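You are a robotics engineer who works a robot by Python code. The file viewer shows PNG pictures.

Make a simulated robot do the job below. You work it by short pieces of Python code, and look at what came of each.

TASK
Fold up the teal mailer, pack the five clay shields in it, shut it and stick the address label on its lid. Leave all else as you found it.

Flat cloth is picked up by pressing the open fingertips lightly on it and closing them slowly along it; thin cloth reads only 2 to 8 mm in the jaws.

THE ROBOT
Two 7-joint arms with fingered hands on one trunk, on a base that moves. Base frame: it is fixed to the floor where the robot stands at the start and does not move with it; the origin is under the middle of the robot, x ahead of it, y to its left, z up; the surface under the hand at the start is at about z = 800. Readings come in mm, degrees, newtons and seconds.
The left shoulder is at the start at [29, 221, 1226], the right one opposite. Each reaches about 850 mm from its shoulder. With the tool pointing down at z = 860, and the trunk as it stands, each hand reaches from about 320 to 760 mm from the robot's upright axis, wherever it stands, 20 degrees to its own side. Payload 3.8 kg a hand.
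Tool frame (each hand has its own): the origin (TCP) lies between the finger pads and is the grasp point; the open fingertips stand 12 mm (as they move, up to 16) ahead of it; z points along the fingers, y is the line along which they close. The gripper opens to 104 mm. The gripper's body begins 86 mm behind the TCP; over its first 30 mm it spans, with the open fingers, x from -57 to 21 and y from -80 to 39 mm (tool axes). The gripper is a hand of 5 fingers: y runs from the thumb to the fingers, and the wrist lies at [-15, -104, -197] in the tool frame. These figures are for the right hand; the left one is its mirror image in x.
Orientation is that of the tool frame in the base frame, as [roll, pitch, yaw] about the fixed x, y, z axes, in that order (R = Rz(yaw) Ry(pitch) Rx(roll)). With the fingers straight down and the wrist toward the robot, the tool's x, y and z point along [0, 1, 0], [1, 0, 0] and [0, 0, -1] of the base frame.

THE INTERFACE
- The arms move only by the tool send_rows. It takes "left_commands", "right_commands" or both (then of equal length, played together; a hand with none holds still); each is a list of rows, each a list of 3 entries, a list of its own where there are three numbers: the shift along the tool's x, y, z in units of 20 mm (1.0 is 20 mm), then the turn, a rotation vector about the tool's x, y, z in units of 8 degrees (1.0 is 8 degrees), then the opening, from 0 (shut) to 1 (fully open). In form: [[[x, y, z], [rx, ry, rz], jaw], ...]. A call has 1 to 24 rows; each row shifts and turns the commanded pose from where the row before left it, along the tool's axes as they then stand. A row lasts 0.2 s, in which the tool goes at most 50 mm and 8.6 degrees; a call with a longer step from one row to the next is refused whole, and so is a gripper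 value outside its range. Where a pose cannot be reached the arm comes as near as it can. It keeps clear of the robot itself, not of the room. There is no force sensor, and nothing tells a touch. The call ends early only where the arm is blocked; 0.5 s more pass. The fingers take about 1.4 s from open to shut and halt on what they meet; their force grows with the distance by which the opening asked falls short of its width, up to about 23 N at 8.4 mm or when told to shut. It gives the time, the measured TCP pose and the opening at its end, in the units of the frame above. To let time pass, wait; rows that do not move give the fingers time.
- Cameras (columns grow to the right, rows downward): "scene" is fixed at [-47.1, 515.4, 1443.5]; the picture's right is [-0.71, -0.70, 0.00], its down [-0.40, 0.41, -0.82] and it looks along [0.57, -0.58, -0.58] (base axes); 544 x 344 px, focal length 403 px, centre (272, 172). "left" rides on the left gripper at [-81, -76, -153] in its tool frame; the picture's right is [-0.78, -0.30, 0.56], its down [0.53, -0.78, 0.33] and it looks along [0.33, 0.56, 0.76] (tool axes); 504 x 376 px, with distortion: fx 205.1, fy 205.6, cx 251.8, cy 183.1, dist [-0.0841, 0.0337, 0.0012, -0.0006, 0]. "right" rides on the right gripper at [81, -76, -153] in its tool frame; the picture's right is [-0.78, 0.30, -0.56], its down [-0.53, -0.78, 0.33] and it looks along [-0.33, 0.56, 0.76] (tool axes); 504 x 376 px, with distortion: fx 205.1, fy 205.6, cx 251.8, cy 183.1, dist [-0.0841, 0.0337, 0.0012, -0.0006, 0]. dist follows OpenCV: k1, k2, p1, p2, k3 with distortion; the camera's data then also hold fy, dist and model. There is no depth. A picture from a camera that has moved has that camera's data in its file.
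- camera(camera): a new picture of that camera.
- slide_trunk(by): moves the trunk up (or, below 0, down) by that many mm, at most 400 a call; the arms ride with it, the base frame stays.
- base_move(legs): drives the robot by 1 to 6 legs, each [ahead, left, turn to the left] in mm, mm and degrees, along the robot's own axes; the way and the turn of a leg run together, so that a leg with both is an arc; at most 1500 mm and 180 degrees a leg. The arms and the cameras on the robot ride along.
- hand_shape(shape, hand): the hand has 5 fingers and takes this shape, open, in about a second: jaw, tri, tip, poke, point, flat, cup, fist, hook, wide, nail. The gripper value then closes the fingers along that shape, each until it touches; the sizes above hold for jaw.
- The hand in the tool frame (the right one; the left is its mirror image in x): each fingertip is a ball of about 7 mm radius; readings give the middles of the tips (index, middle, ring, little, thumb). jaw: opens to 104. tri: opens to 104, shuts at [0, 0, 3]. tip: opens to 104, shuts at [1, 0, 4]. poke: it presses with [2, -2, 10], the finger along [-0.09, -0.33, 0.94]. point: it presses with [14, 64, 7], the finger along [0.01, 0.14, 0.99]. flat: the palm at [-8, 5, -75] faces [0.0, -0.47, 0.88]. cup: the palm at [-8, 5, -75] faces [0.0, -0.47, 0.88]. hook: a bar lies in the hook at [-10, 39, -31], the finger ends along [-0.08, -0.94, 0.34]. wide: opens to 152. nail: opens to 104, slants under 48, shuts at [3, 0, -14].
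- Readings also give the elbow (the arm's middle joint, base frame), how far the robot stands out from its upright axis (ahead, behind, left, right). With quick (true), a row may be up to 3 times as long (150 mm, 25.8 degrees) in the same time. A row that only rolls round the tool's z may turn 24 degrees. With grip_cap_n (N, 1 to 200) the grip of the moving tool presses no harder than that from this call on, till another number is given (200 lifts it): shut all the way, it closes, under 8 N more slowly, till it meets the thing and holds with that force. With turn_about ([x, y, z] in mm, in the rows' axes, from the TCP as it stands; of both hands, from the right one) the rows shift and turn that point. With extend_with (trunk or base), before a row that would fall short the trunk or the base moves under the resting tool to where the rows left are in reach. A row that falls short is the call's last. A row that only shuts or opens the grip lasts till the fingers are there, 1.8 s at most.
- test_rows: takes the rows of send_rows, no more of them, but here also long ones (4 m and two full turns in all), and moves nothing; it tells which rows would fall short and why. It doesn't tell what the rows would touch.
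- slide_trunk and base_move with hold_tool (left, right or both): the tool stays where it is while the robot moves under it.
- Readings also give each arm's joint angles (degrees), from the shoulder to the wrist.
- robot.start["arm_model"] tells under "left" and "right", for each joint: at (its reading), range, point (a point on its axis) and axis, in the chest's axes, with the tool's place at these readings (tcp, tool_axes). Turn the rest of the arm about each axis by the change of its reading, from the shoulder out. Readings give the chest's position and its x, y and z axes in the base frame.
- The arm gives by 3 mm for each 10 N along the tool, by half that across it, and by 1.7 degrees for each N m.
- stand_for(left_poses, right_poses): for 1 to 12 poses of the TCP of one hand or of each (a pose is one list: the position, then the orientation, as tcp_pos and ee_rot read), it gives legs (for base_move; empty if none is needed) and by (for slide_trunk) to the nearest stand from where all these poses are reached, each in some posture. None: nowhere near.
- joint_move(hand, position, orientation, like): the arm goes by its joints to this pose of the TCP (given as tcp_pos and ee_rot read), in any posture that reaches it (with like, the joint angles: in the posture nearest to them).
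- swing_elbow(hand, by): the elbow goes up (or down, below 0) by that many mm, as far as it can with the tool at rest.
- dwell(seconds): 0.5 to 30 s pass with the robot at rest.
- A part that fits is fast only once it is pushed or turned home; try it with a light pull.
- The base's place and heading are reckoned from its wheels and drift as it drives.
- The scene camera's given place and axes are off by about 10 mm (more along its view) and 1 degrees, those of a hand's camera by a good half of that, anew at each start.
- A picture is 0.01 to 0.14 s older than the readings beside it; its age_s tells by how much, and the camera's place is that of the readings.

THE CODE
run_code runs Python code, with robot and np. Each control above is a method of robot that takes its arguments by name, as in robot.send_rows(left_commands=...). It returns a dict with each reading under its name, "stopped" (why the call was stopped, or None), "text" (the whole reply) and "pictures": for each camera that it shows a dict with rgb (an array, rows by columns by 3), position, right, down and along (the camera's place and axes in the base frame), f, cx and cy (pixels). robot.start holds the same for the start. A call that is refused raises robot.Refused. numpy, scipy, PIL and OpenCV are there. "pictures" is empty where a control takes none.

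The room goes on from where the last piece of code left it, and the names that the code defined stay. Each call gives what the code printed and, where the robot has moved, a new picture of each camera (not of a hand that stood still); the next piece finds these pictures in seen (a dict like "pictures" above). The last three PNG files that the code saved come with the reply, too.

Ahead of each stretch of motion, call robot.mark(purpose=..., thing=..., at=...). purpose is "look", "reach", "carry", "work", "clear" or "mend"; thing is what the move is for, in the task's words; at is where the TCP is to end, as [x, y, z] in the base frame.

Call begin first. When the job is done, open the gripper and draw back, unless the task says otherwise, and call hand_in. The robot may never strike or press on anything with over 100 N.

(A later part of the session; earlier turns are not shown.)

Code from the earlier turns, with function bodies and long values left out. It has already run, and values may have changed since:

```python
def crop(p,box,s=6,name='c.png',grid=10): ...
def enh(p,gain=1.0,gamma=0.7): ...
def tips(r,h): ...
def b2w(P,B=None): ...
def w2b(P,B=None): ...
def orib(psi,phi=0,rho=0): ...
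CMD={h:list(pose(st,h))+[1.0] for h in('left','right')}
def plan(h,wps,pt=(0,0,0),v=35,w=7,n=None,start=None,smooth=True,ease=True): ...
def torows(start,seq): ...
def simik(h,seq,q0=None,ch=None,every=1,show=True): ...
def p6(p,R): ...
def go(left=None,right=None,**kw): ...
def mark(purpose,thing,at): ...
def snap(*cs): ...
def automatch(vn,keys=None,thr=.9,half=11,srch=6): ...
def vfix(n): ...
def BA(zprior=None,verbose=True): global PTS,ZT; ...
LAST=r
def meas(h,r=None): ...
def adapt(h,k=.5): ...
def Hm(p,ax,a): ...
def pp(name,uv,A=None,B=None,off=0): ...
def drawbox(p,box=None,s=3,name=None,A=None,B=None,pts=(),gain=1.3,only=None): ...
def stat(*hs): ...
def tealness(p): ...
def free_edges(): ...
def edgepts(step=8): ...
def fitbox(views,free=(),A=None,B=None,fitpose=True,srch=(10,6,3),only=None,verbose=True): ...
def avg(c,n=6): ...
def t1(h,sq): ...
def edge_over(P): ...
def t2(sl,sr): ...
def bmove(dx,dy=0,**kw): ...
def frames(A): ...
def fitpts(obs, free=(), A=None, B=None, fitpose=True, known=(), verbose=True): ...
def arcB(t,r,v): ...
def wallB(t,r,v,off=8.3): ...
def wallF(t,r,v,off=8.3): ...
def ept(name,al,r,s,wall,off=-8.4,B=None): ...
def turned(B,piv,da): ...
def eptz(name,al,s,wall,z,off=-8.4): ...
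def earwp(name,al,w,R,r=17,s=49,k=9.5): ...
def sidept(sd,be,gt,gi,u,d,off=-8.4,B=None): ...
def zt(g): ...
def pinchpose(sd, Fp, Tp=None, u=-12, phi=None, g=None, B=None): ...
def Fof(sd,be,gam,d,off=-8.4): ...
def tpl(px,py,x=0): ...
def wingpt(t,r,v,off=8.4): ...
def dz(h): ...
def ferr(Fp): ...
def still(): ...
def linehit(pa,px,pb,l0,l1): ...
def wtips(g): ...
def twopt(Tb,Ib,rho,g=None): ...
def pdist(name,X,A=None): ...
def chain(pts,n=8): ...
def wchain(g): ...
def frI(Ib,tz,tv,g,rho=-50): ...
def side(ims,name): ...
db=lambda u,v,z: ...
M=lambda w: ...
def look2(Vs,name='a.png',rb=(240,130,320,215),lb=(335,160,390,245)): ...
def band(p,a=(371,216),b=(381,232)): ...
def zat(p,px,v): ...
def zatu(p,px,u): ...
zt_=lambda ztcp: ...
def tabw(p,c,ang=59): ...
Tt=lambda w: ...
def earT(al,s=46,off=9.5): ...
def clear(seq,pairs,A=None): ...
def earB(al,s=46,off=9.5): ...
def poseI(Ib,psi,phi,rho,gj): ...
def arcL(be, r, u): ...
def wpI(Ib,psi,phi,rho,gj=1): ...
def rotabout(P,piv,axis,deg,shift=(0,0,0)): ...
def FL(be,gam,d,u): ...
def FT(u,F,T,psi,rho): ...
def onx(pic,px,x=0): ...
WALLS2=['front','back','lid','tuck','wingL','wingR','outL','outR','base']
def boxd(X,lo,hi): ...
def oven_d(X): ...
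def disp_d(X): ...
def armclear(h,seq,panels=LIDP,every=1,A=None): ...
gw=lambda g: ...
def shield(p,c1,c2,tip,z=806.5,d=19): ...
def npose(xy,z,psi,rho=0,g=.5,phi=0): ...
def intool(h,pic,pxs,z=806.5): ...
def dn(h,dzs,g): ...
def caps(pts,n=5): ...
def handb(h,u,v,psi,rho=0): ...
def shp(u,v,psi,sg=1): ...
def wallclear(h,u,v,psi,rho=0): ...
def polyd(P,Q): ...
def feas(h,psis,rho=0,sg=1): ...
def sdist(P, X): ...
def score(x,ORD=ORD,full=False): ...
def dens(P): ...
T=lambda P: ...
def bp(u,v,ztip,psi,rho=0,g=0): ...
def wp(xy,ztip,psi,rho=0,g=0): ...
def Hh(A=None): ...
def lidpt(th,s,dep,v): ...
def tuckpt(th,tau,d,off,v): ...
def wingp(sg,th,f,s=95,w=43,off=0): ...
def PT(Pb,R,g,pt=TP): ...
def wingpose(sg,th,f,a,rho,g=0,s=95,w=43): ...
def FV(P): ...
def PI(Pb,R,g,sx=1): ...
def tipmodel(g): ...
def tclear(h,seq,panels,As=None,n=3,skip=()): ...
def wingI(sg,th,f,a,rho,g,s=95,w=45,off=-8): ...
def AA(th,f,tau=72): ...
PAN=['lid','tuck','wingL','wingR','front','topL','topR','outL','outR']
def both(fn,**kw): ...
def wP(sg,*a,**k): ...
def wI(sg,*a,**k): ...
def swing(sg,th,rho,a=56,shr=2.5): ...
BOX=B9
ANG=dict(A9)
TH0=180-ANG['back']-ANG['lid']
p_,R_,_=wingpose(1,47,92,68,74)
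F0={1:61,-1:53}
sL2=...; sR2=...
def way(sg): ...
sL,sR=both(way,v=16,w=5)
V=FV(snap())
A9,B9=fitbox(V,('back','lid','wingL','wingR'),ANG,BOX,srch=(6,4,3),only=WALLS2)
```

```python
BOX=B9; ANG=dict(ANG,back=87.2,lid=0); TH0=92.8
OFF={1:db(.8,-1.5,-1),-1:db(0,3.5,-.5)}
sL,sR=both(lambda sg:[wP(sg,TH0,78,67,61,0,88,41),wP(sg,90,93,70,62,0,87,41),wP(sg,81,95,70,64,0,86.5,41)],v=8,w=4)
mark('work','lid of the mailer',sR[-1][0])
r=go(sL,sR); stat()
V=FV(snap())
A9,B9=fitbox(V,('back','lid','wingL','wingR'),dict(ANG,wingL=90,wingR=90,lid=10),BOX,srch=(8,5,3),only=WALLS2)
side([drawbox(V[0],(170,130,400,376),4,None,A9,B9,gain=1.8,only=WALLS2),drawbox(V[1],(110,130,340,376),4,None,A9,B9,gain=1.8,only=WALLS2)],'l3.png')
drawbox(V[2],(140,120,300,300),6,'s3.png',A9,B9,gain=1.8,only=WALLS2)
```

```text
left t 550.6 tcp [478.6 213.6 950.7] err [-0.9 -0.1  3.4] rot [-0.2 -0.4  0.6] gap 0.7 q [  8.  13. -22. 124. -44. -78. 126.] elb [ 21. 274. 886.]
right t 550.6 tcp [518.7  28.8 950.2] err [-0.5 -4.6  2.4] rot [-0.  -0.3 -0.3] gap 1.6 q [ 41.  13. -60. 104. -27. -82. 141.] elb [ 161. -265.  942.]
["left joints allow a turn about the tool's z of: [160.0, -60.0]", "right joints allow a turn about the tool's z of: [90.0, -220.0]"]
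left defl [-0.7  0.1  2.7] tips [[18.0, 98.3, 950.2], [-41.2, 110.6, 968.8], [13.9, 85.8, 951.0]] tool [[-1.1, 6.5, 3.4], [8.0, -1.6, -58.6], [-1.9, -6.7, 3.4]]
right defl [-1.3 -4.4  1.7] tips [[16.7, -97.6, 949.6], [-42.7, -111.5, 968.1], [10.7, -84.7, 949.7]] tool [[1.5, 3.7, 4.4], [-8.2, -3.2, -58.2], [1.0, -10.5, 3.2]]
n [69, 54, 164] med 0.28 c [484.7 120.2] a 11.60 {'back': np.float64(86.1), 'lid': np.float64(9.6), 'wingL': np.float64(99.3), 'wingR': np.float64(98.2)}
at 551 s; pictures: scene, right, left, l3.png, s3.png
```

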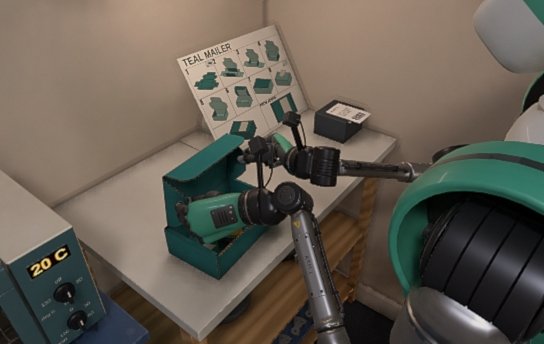

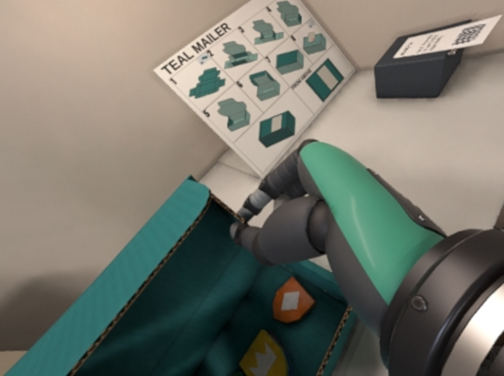

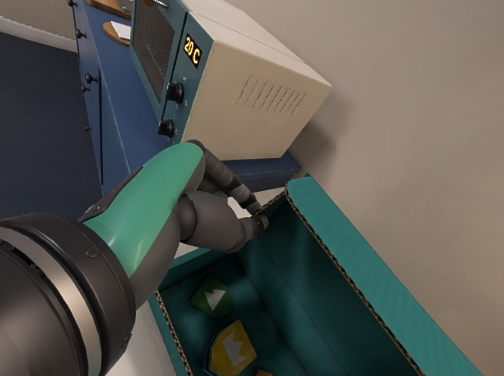

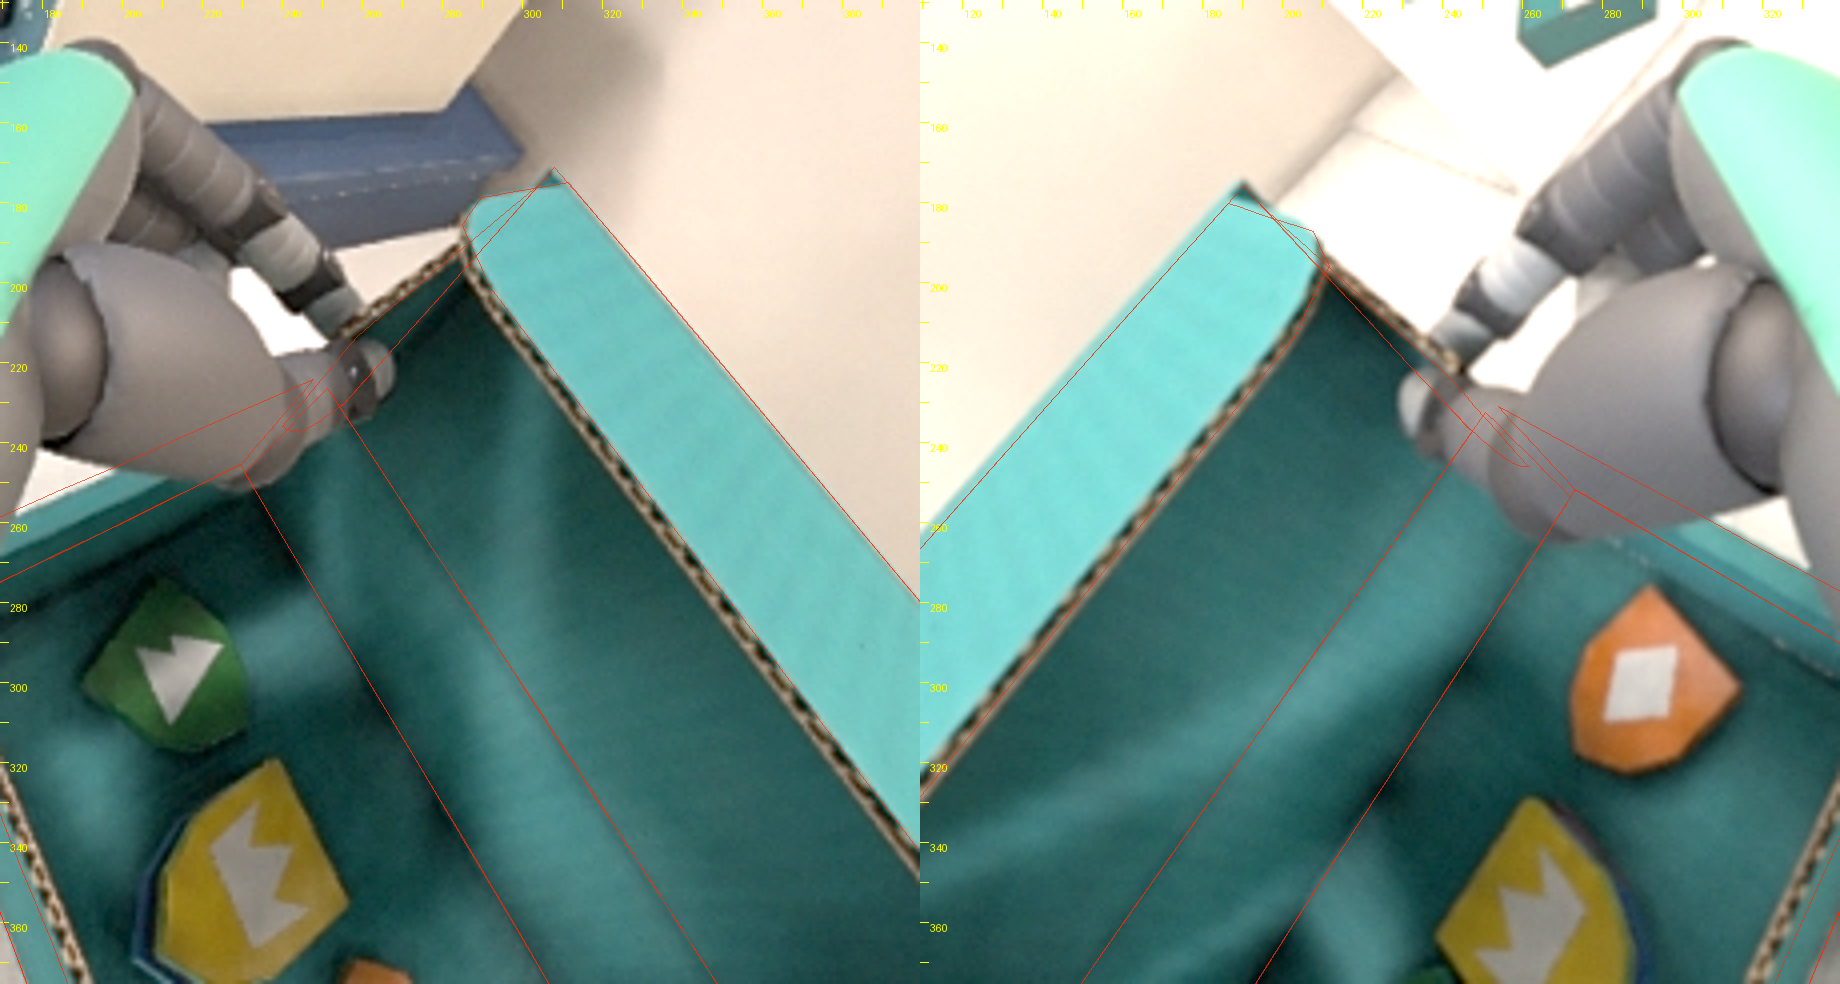

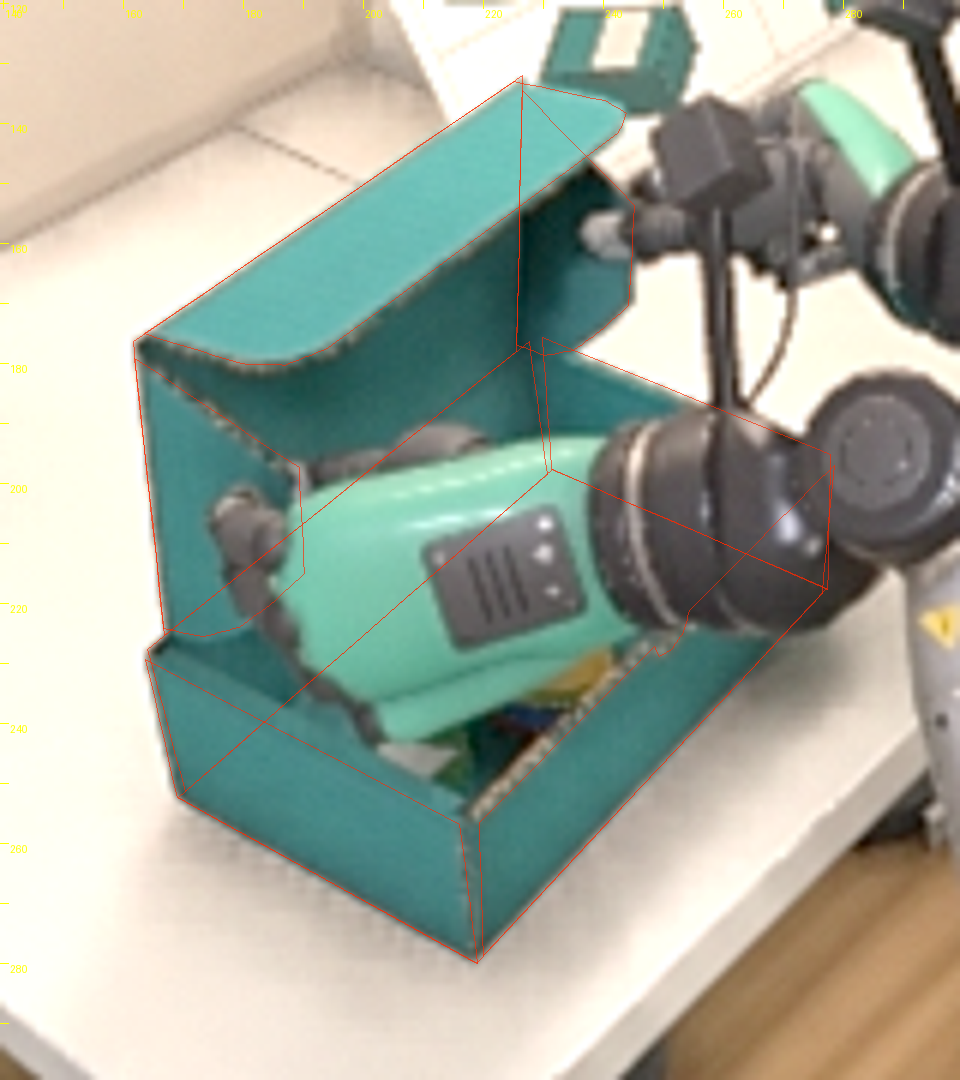

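```python
BOX=B9; ANG=dict(ANG,back=86.5)
def inlid(X,th):
    H=Hh(); t=np.radians(th); d=np.array([X[0],X[2]])-H; return np.round([-d[0]*np.cos(t)+d[1]*np.sin(t),-d[0]*np.sin(t)-d[1]*np.cos(t),X[1]],1)
for h in CMD: print(h,[inlid(x,84.3).tolist() for x in w2b(tips(LAST,h))[::4]], inlid(w2b(CMD[h][0]+CMD[h][1]@[0,0,4]),84.3))
OFF={1:db(.8,-.5,-1),-1:db(.5,3,-.8)}
sL,sR=both(lambda sg:[wP(sg,77,93,71,66,0,86,44),wP(sg,66,92,71,69,0,86,44)],v=7,w=4)
mark('work','lid of the mailer',sR[-1][0])
r=go(sL,sR,grip_cap_n=16); stat()
V=FV(snap())
A9,B9=fitbox(V,('back','lid','wingL','wingR'),dict(ANG,wingL=93,wingR=93,lid=24),BOX,srch=(8,5,3),only=WALLS2)
th=180-A9['back']-A9['lid']
for h in CMD: print(h,[inlid(x,th).tolist() for x in w2b(tips(LAST,h),B9)[::4]])
side([drawbox(V[0],(170,130,400,376),4,None,A9,B9,gain=1.8,only=WALLS2),drawbox(V[1],(110,130,340,376),4,None,A9,B9,gain=1.8,only=WALLS2)],'l3.png')
drawbox(V[2],(140,120,300,300),6,'s3.png',A9,B9,gain=1.8,only=WALLS2)
```

```text
left [[86.7, 44.5, 97.8], [87.8, 48.2, 85.2]] [82.2 46.  91.5]
right [[85.9, 42.2, -98.2], [86.5, 48.4, -85.3]] [ 82.4  43.4 -90.6]
left t 552.2 tcp [456.4 213.2 932.5] err [-1.9  0.1  3.9] rot [ 0.1 -0.7  0.3] gap 0.7 q [  1.  16. -24. 126. -50. -73. 137.] elb [-16. 291. 888.]
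right t 552.2 tcp [496.6  23.9 933.9] err [ 0.3 -2.9  5.1] rot [-0.  -0.4 -0.3] gap 1.1 q [ 37.  15. -63. 106. -36. -82. 149.] elb [ 139. -274.  931.]
["left joints allow a turn about the tool's z of: [170.0, -70.0]", "right joints allow a turn about the tool's z of: [80.0, -230.0]"]
left defl [-1.8  0.8  4.6] tips [[-3.6, 101.8, 932.4], [-64.2, 113.8, 945.3], [-8.4, 90.5, 932.0]] tool [[-1.1, 6.5, 3.4], [8.0, -1.6, -58.6], [-0.5, -5.8, 2.6]]
right defl [-0.5 -2.5  5. ] tips [[-2.1, -98.7, 933.8], [-63.0, -112.0, 946.8], [-8.3, -87.2, 933.7]] tool [[1.5, 3.7, 4.4], [-8.2, -3.2, -58.2], [0.7, -9.2, 2.4]]
n [66, 47, 169] med 0.35 c [484.8 120.8] a 11.28 {'back': np.float64(89.4), 'lid': np.float64(21.7), 'wingL': np.float64(94.8), 'wingR': np.float64(90.4)}
left [[86.8, 47.4, 101.2], [88.2, 52.0, 89.9]]
right [[87.2, 44.5, -99.3], [89.3, 50.4, -87.8]]
at 552 s; pictures: scene, right, left, l3.png, s3.png
```

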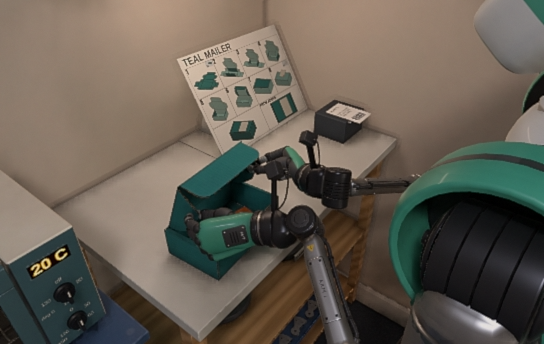

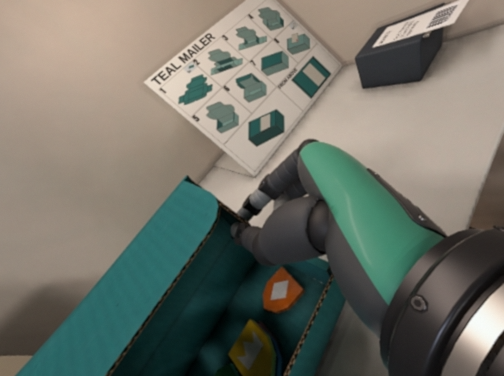

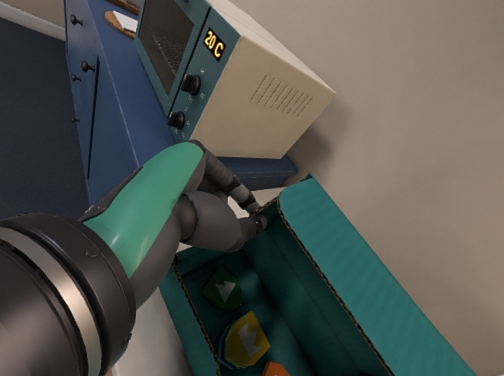

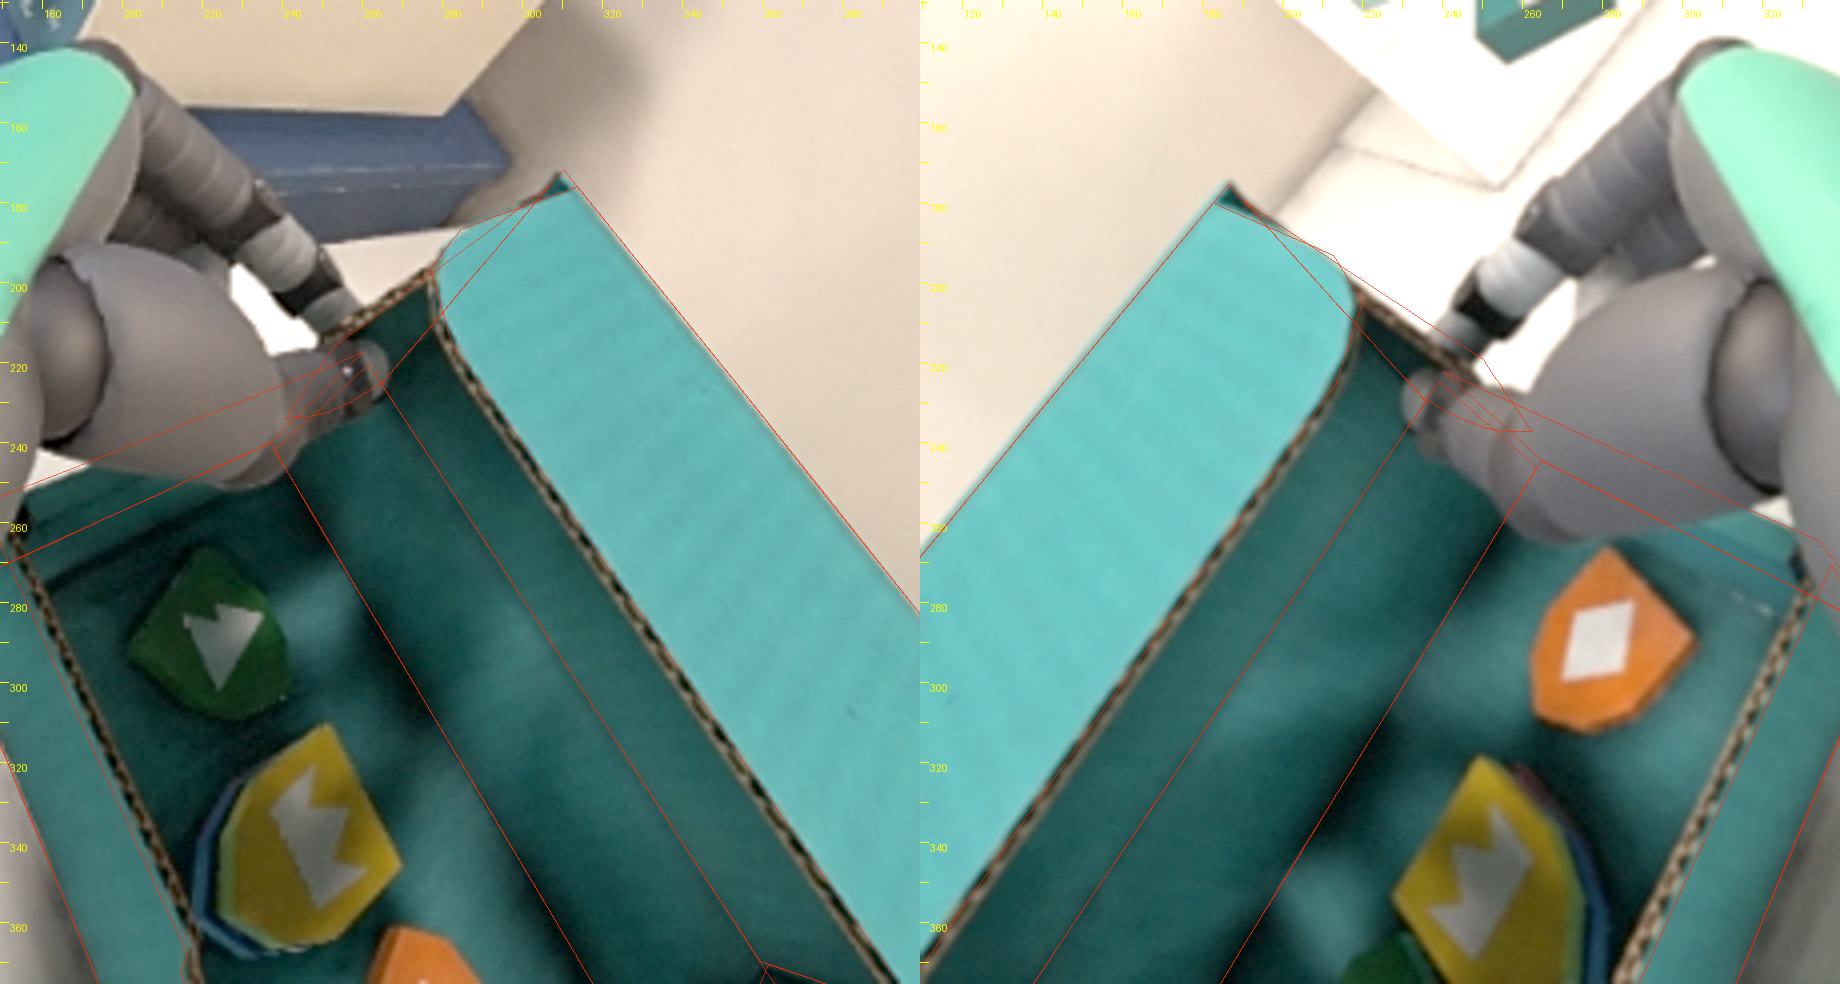

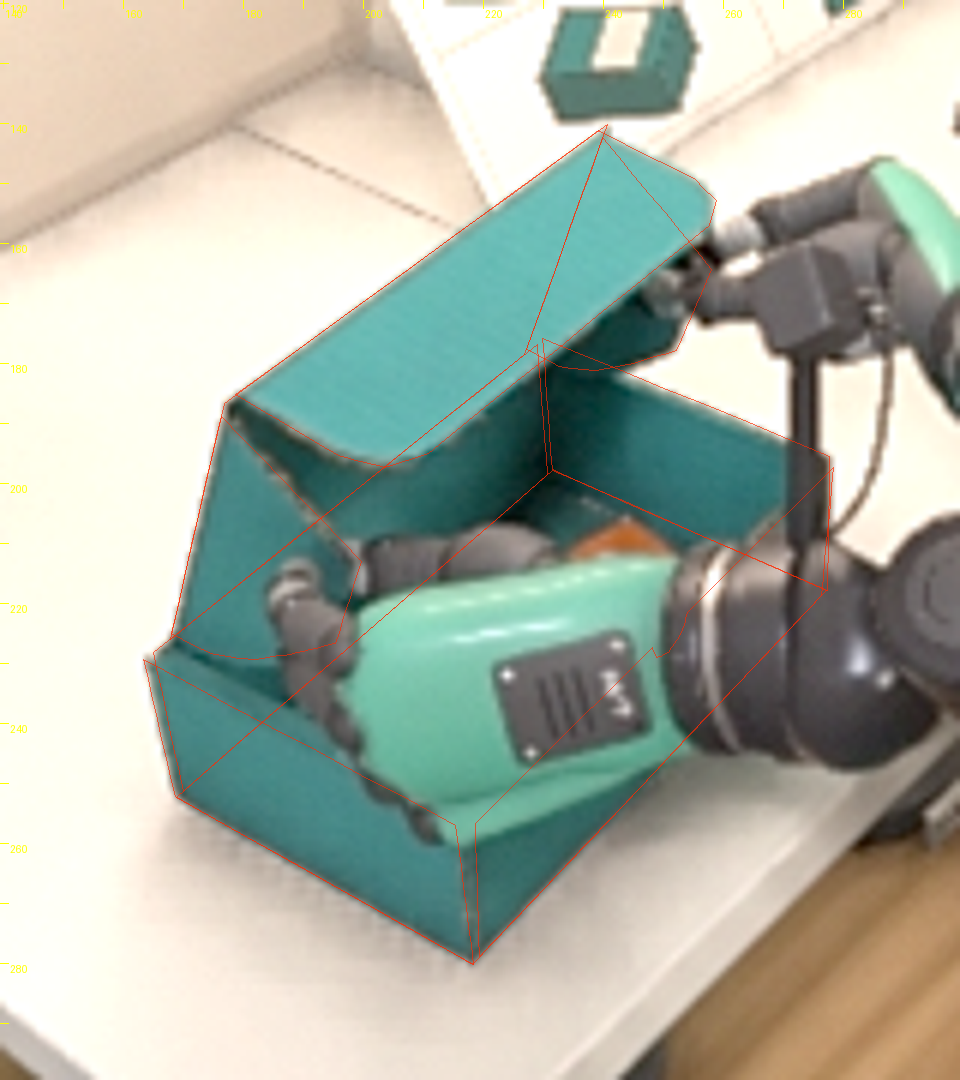

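```python
BOX=B9; ANG=dict(ANG,back=89.5)
OFF={1:db(.8,-.5,-.5),-1:db(.5,2.5,-.5)}
sL,sR=both(lambda sg:[wP(sg,58,92,70,72,0,87,44.5),wP(sg,47,92,68,73,0,87.5,44.5)],v=7,w=4)
tclear('left',sL[-1:],['tuck','front','topL','outL'],[AA(48,92,77)],n=4); t2(sL,sR)
mark('work','lid of the mailer',sR[-1][0])
r=go(sL,sR); stat()
V=FV(snap())
A9,B9=fitbox(V,('back','lid','wingL','wingR','tuck'),dict(ANG,wingL=92,wingR=92,lid=41),BOX,srch=(8,5,3),only=WALLS2)
th=180-A9['back']-A9['lid']
for h in CMD: print(h,[inlid(x,th).tolist() for x in w2b(tips(LAST,h),B9)[::4]])
side([drawbox(V[0],(150,130,400,376),3,None,A9,B9,gain=1.8,only=WALLS2),drawbox(V[1],(110,130,360,376),3,None,A9,B9,gain=1.8,only=WALLS2)],'l3.png')
crop(enh(V[2],1.8),(140,140,300,300),6,'s3.png')
```

```text
0 [-28.  96. 902.] 0.00 [(6, 'curl', 'outL'), (7, 'curl', 'front'), (9, 'curl', 'topL'), (11, 'th', 'tuck')]
6 ['every row is in reach']
left t 553.9 tcp [436.  209.6 904.3] err [-2.8 -0.4  2.4] rot [ 0.1 -0.4  0.6] gap 0.1 q [ -7.  20. -24. 125. -56. -65. 147.] elb [-50. 309. 893.]
right t 553.9 tcp [476.   19.5 905.6] err [ 0.1 -3.2  3.7] rot [ 0.3 -0.5 -0.7] gap 1.0 q [ 33.  20. -66. 106. -42. -76. 158.] elb [ 123. -294.  925.]
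["left joints allow a turn about the tool's z of: [180.0, -70.0]", "right joints allow a turn about the tool's z of: [100.0, -360.0]"]
left defl [-2.3  0.7  3.2] tips [[-24.8, 101.4, 904.4], [-85.5, 116.5, 913.4], [-29.7, 89.1, 903.4]] tool [[-1.1, 6.5, 3.4], [8.0, -1.6, -58.6], [-0.1, -6.7, 3.6]]
right defl [-0.1 -2.8  4.4] tips [[-22.8, -99.4, 905.8], [-83.8, -115.8, 914.2], [-29.6, -87.0, 904.8]] tool [[1.5, 3.7, 4.4], [-8.2, -3.2, -58.2], [0.0, -10.3, 2.9]]
n [68, 69, 199] med 0.30 c [483.6 121.2] a 11.70 {'back': np.float64(88.5), 'lid': np.float64(42.5), 'wingL': np.float64(91.1), 'wingR': np.float64(86.8), 'tuck': np.float64(72.0)}
left [[86.4, 44.8, 101.0], [88.9, 49.3, 88.7]]
right [[87.1, 43.5, -99.8], [90.8, 49.2, -87.4]]
at 554 s; pictures: scene, right, left, l3.png, s3.png
```

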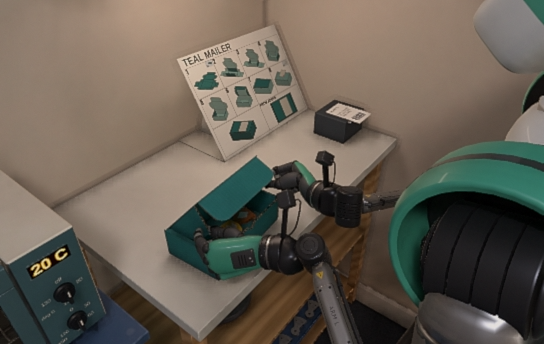

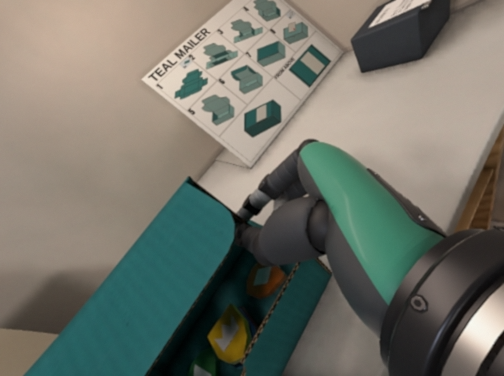

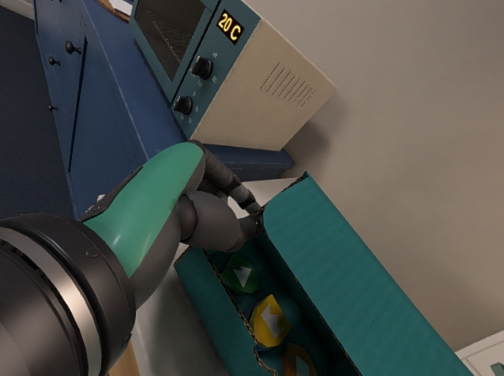

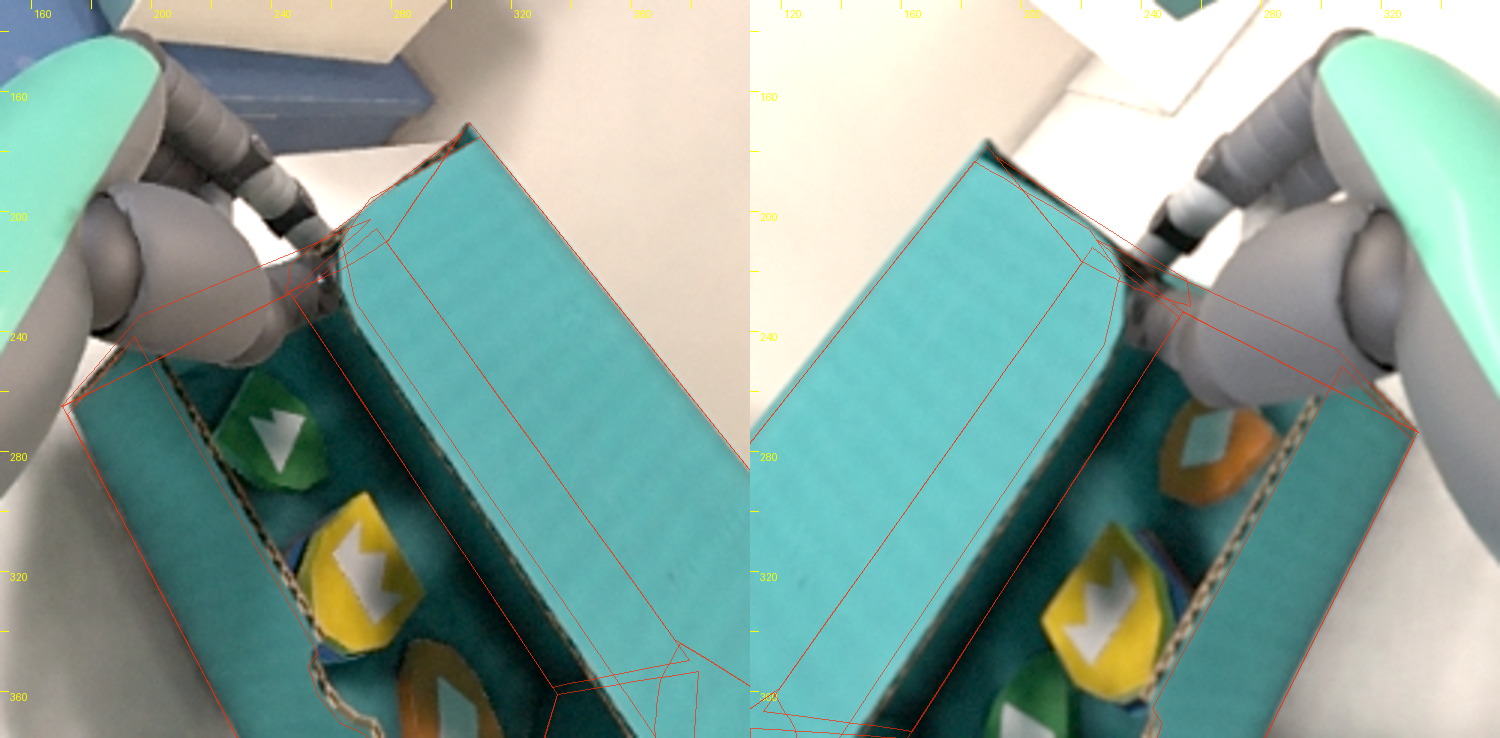

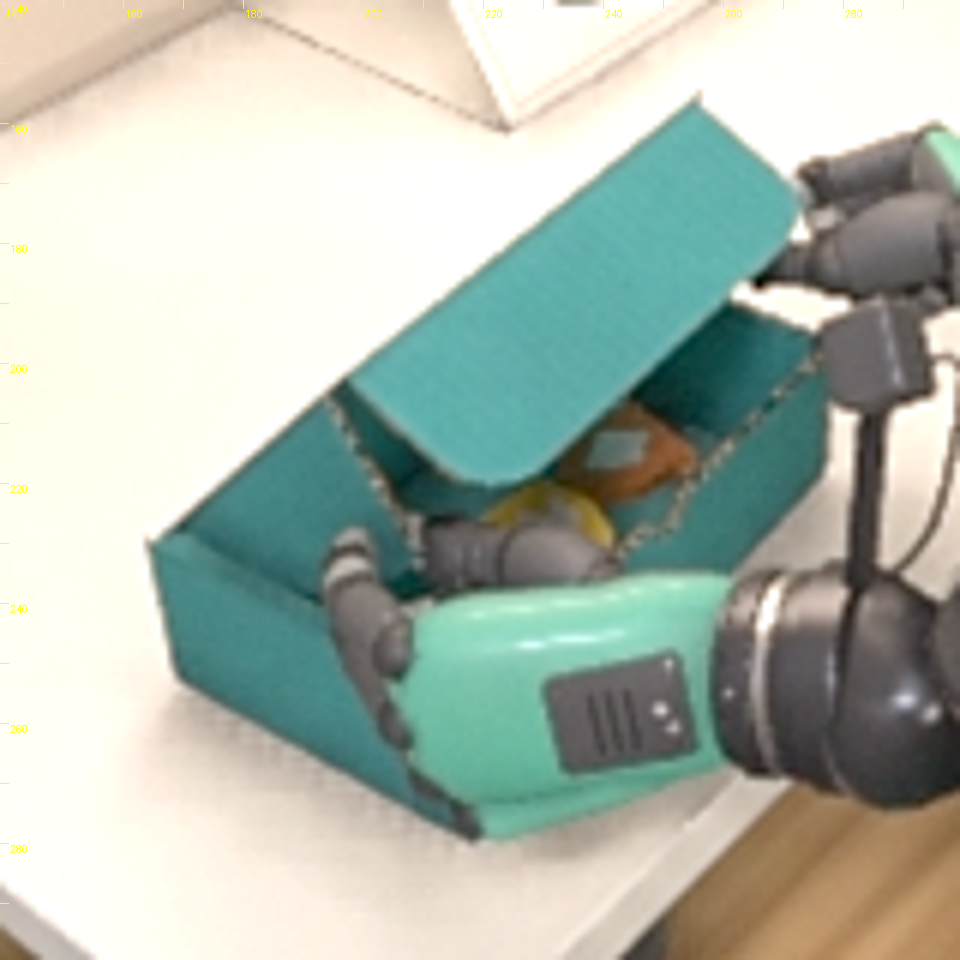

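```python
BOX=B9; ANG=dict(ANG,back=88.5,lid=42.5,wingL=90,wingR=90,tuck=77); TH=49
RLp=orib(-15,-25,-10)
def lidpress(th,s=72,v=4,gap=0,R=None):
    R=RLp if R is None else R; t=np.radians(th); n=db(np.sin(t),0,np.cos(t))
    low=min((R@np.array(c))@n-r_ for c,r_ in (((-1,6,3.8),7),((0,-7,3),9)))
    return (b2w(lidpt(th,s,-1.25-gap,v))-R@np.array([0,0,3.5])-n*(low-(R@np.array([0,0,3.5]))@n),R,0)
pl=w2b(CMD['left'][0]); Rw=CMD['left'][1]
wL=[(b2w(pl+[-3,1,2]),Rw,.16),(b2w(pl+[-30,9,4]),Rw,.18),(b2w(pl+[-42,38,16]),orib(58,0,-68),.15),(b2w((-42,130,975)),orib(35,-8,-48),.05),(b2w((0,70,990)),orib(5,-18,-25),0),lidpress(TH,gap=22),lidpress(TH,gap=4)]
sL=plan('left',wL,v=24,w=8)
tclear('left',sL,PAN,n=3); simik('left',sL,every=4); t2(sL,None)
for a in sL[::3]: print(w2b(a[0]+a[1]@[-81,-76,-153]).round(),w2b(a[0]+a[1]@[15,-104,-197]).round())
print(w2b(CMD['right'][0]+CMD['right'][1]@[81,-76,-153]).round(),w2b(CMD['right'][0]+CMD['right'][1]@[-15,-104,-197]).round())
```

```text
0 [-27.  96. 903.] 0.07 [(-2, 'idx', 'wingL'), (0, 'th', 'wingL'), (6, 'curl', 'outL')]
1 [-37.  99. 905.] 0.17 [(4, 'th', 'wingL'), (6, 'idx', 'wingL'), (14, 'curl', 'outL')]
2 [-58. 107. 907.] 0.18 [(12, 'th', 'wingL'), (15, 'idx', 'wingL'), (24, 'th', 'tuck')]
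3 [-67. 128. 913.] 0.16 [(24, 'th', 'wingL'), (31, 'th', 'tuck'), (34, 'th', 'outL')]
4 [-67. 134. 924.] 0.14 [(31, 'th', 'tuck'), (33, 'th', 'wingL'), (41, 'idx', 'wingL')]
5 [-63. 134. 938.] 0.12 [(27, 'th', 'tuck'), (37, 'th', 'wingL'), (40, 'idx', 'wingL')]
6 [-57. 133. 953.] 0.09 [(25, 'th', 'tuck'), (37, 'idx', 'tuck'), (39, 'idx', 'wingL')]
7 [-50. 132. 967.] 0.07 [(27, 'th', 'tuck'), (35, 'idx', 'lid'), (35, 'idx', 'tuck')]
8 [-42. 130. 975.] 0.05 [(29, 'th', 'tuck'), (30, 'idx', 'lid'), (33, 'idx', 'tuck')]
9 [-35. 126. 979.] 0.04 [(24, 'idx', 'lid'), (27, 'idx', 'wingL'), (28, 'idx', 'tuck')]
10 [-29. 118. 983.] 0.03 [(16, 'idx', 'lid'), (20, 'idx', 'tuck'), (20, 'idx', 'wingL')]
11 [-22. 106. 986.] 0.02 [(10, 'idx', 'lid'), (12, 'idx', 'tuck'), (14, 'idx', 'wingL')]
12 [-14.  92. 989.] 0.01 [(12, 'idx', 'lid'), (12, 'idx', 'tuck'), (13, 'th', 'lid')]
13 [ -5.  78. 990.] 0.01 [(14, 'th', 'lid'), (14, 'th', 'tuck'), (17, 'idx', 'lid')]
14 [  6.  63. 989.] 0.00 [(18, 'th', 'lid'), (18, 'th', 'tuck'), (24, 'idx', 'lid')]
15 [ 20.  45. 982.] 0.00 [(23, 'th', 'lid'), (24, 'th', 'tuck'), (30, 'idx', 'lid')]
16 [ 34.  29. 973.] 0.00 [(28, 'th', 'lid'), (33, 'idx', 'lid'), (34, 'th', 'tuck')]
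17 [ 45.  13. 960.] 0.00 [(28, 'th', 'lid'), (34, 'idx', 'lid'), (46, 'th', 'tuck')]
18 [ 45.   3. 944.] 0.00 [(17, 'th', 'lid'), (22, 'idx', 'lid'), (47, 'th', 'tuck')]
19 [ 35.   4. 937.] 0.00 [(5, 'th', 'lid'), (10, 'idx', 'lid'), (38, 'th', 'tuck')]
0 [438. 210. 903.] q [ -7.  20. -24. 125. -55. -65. 147.] e0.0 elb [-51. 310. 896.] wr [229. 143. 946.]
4 [391. 239. 924.] q [-21.  39. -10. 141. -31. -59. 138.] e0.0 elb [-94. 400. 955.] wr [178. 219. 993.]
8 [416. 240. 975.] q [-15.  72.  11. 139.  33. -53. 114.] e0.0 elb [ -16.  501. 1085.] wr [ 242.  298. 1104.]
12 [451. 209. 989.] q [-24. 123.  19. 118.  93. -28.  81.] e0.0 elb [  97.  460. 1302.] wr [ 350.  299. 1167.]
16 [511. 156. 973.] q [-51. 143.  43.  86. 123. -46.  39.] e0.0 elb [ 205.  378. 1289.] wr [ 478.  230. 1182.]
18 [527. 134. 944.] q [-63. 145.  56.  80. 112. -54.  35.] e16.2 elb [ 228.  368. 1247.] wr [ 498.  199. 1161.]
19 [517. 132. 937.] q [-63. 145.  56.  81. 112. -54.  36.] e12.6 elb [ 228.  368. 1247.] wr [ 493.  196. 1154.]
20 ['left hand would fall short: row 7 (row 7: joint 4 at its end (1 is at the shoulder); short by 17.0 mm and 8.0 degrees; another posture of the arm reac']
[-169.   73. 1025.] [-245.   74.  946.]
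[-204.  117. 1043.] [-283.  129.  968.]
[-166.  148. 1107.] [-247.  195. 1052.]
[-107.  148. 1153.] [-175.  227. 1121.]
[ -53.  100. 1173.] [ -94.  201. 1166.]
[   0.   26. 1169.] [  -7.  134. 1186.]
[  28.  -44. 1126.] [  48.   58. 1160.]
[-169.  -69. 1024.] [-245.  -69.  945.]
at 554 s; pictures: scene
```

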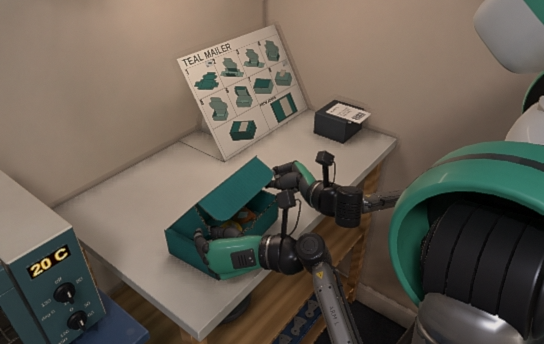

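```python
RLp=orib(-10,-18,-15)
wL=[(b2w(pl+[-3,1,2]),Rw,.16),(b2w(pl+[-24,11,3]),orib(62,0,-74),.18),(b2w(pl+[-27,38,12]),orib(45,0,-74),.15),(b2w((-20,130,965)),orib(22,-6,-60),.05),(b2w((8,65,982)),orib(3,-13,-35),0),lidpress(TH,gap=20),lidpress(TH,gap=4)]
sL=plan('left',wL,v=24,w=8)
tclear('left',sL,PAN,n=3); t2(sL,None)
for a in sL[::2]: w_=a[0]+a[1]@[15,-104,-197]; print(w_.round(),round(np.linalg.norm(w_-[-14,221,1172])))
print(robot.test_rows(left_commands=torows(CMD['left'],sL))['text'])
```

```text
0 [-27.  96. 903.] 0.07 [(-2, 'idx', 'wingL'), (0, 'th', 'wingL'), (6, 'curl', 'outL')]
1 [-37. 100. 904.] 0.17 [(3, 'th', 'wingL'), (6, 'idx', 'wingL'), (14, 'curl', 'outL')]
2 [-52. 112. 906.] 0.18 [(6, 'th', 'wingL'), (17, 'idx', 'wingL'), (26, 'th', 'tuck')]
3 [-53. 127. 910.] 0.16 [(15, 'th', 'wingL'), (31, 'idx', 'wingL'), (31, 'th', 'outL')]
4 [-53. 134. 915.] 0.14 [(23, 'th', 'wingL'), (35, 'idx', 'wingL'), (35, 'th', 'tuck')]
5 [-48. 134. 927.] 0.12 [(25, 'th', 'wingL'), (30, 'th', 'tuck'), (33, 'idx', 'wingL')]
6 [-38. 133. 943.] 0.09 [(25, 'th', 'tuck'), (26, 'th', 'wingL'), (30, 'idx', 'wingL')]
7 [-28. 131. 958.] 0.07 [(24, 'th', 'tuck'), (25, 'th', 'wingL'), (26, 'idx', 'wingL')]
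8 [-18. 129. 966.] 0.05 [(20, 'th', 'lid'), (22, 'th', 'wingL'), (23, 'idx', 'lid')]
9 [-12. 121. 972.] 0.04 [(12, 'th', 'lid'), (14, 'th', 'wingL'), (17, 'idx', 'lid')]
10 [ -6. 106. 977.] 0.02 [(2, 'th', 'lid'), (5, 'th', 'tuck'), (6, 'th', 'wingL')]
11 [ -1.  87. 980.] 0.01 [(6, 'th', 'lid'), (6, 'th', 'tuck'), (13, 'th', 'wingL')]
12 [  6.  68. 982.] 0.00 [(12, 'th', 'lid'), (12, 'th', 'tuck'), (21, 'idx', 'lid')]
13 [ 18.  50. 979.] 0.00 [(19, 'th', 'lid'), (20, 'th', 'tuck'), (27, 'idx', 'lid')]
14 [ 31.  32. 972.] 0.00 [(24, 'th', 'lid'), (32, 'idx', 'lid'), (32, 'th', 'tuck')]
15 [ 43.  15. 960.] 0.00 [(26, 'th', 'lid'), (33, 'idx', 'lid'), (43, 'th', 'tuck')]
16 [ 45.   4. 945.] 0.00 [(17, 'th', 'lid'), (24, 'idx', 'lid'), (44, 'th', 'tuck')]
17 [ 36.   5. 937.] 0.00 [(5, 'th', 'lid'), (12, 'idx', 'lid'), (34, 'th', 'tuck')]
18 ['every row is in reach']
[229. 144. 946.] 341
[194. 185. 946.] 309
[187. 267. 958.] 297
[ 219.  317. 1010.] 299
[ 270.  355. 1061.] 333
[ 322.  344. 1108.] 364
[ 382.  307. 1147.] 406
[ 443.  256. 1162.] 458
[ 487.  204. 1153.] 502
every row is in reach
left fingertips at the last pose, as now bent (base frame): [[522.0, 130.0, 932.0], [532.0, 155.0, 990.0], [532.0, 173.0, 992.0], [532.0, 186.0, 994.0], [509.0, 132.0, 937.0]]
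at 554 s; pictures: scene
```

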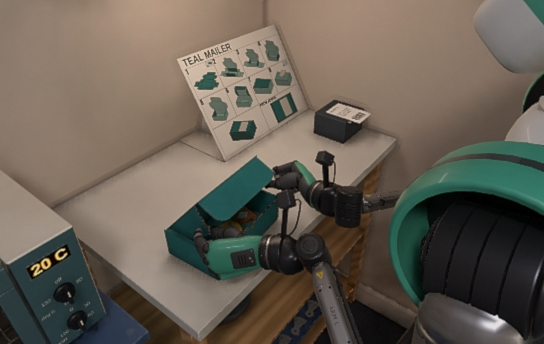

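```python
wL[3:5]=[(b2w((-12,135,968)),orib(22,-6,-60),.05),(b2w((22,70,985)),orib(3,-13,-35),0)]
sL=plan('left',wL,v=24,w=8)
tclear('left',sL[7:14],PAN,n=2)
OFF[-1]=db(-.5,1.5,1)
sR=[tuple(CMD['right'])]*2+plan('right',[wP(-1,47,90,75,73,0,87.5,44.5)],n=3)
t2(sL,sR)
mark('reach','lid of the mailer',sL[-1][0])
r=go(sL[:-2],sR,grip_cap_n=9); stat()
V=FV(snap())
A9,B9=fitbox(V,('back','lid','tuck'),ANG,BOX,srch=(8,5,3),only=WALLS2)
side([drawbox(V[0],(100,100,450,376),3,None,A9,B9,gain=1.8,only=WALLS2),drawbox(V[1],(110,130,360,376),3,None,A9,B9,gain=1.8,only=WALLS2)],'l3.png')
drawbox(V[2],(140,140,300,300),6,'s3.png',A9,B9,gain=1.8,only=WALLS2)
```

```text
0 [-21. 136. 960.] 0.07 [(27, 'th', 'wingL'), (28, 'th', 'lid')]
1 [-10. 134. 969.] 0.05 [(24, 'th', 'lid'), (25, 'th', 'wingL')]
2 [ -1. 126. 975.] 0.04 [(18, 'th', 'lid'), (19, 'th', 'wingL')]
3 [  6. 111. 980.] 0.03 [(13, 'th', 'lid'), (14, 'th', 'wingL')]
4 [ 13.  93. 983.] 0.01 [(18, 'th', 'lid'), (18, 'th', 'tuck')]
5 [ 20.  74. 985.] 0.00 [(25, 'th', 'lid'), (25, 'th', 'tuck')]
6 [ 29.  55. 982.] 0.00 [(30, 'th', 'lid'), (32, 'th', 'tuck')]
18 ['every row is in reach']
left t 557.8 tcp [522.  146.3 960.4] err [-3.   0.7 -0.7] rot [-0.5  0.3 -0. ] gap 0.0 q [-57. 138.  51.  88. 112. -43.  45.] elb [ 204.  399. 1256.]
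right t 557.8 tcp [474.5  17.8 905.5] err [-1.3 -3.1  2.2] rot [ 0.1 -0.4 -0.2] gap 0.0 q [ 33.  15. -66. 104. -45. -83. 158.] elb [ 122. -274.  920.]
["left joints allow a turn about the tool's z of: [50.0, -40.0]", "right joints allow a turn about the tool's z of: [80.0, -360.0]"]
left defl [-2.4  1.6  0.4] tips [[45.2, 12.9, 956.3], [59.2, 43.2, 1008.9], [36.9, 17.7, 957.9]] tool [[-1.9, 4.2, 4.1], [9.4, -3.1, -56.7], [1.1, -5.0, 3.9]]
right defl [-1.6 -1.4  2.8] tips [[-24.0, -101.3, 905.9], [-86.8, -111.1, 914.3], [-29.8, -88.7, 904.7]] tool [[1.8, 3.3, 4.8], [-8.2, -3.2, -58.2], [0.0, -10.3, 2.9]]
n [114, 57, 71] med 0.70 c [475.4 125.1] a 16.10 {'back': np.float64(92.1), 'lid': np.float64(36.7), 'tuck': np.float64(78.2)}
at 558 s; pictures: scene, right, left, l3.png, s3.png
```

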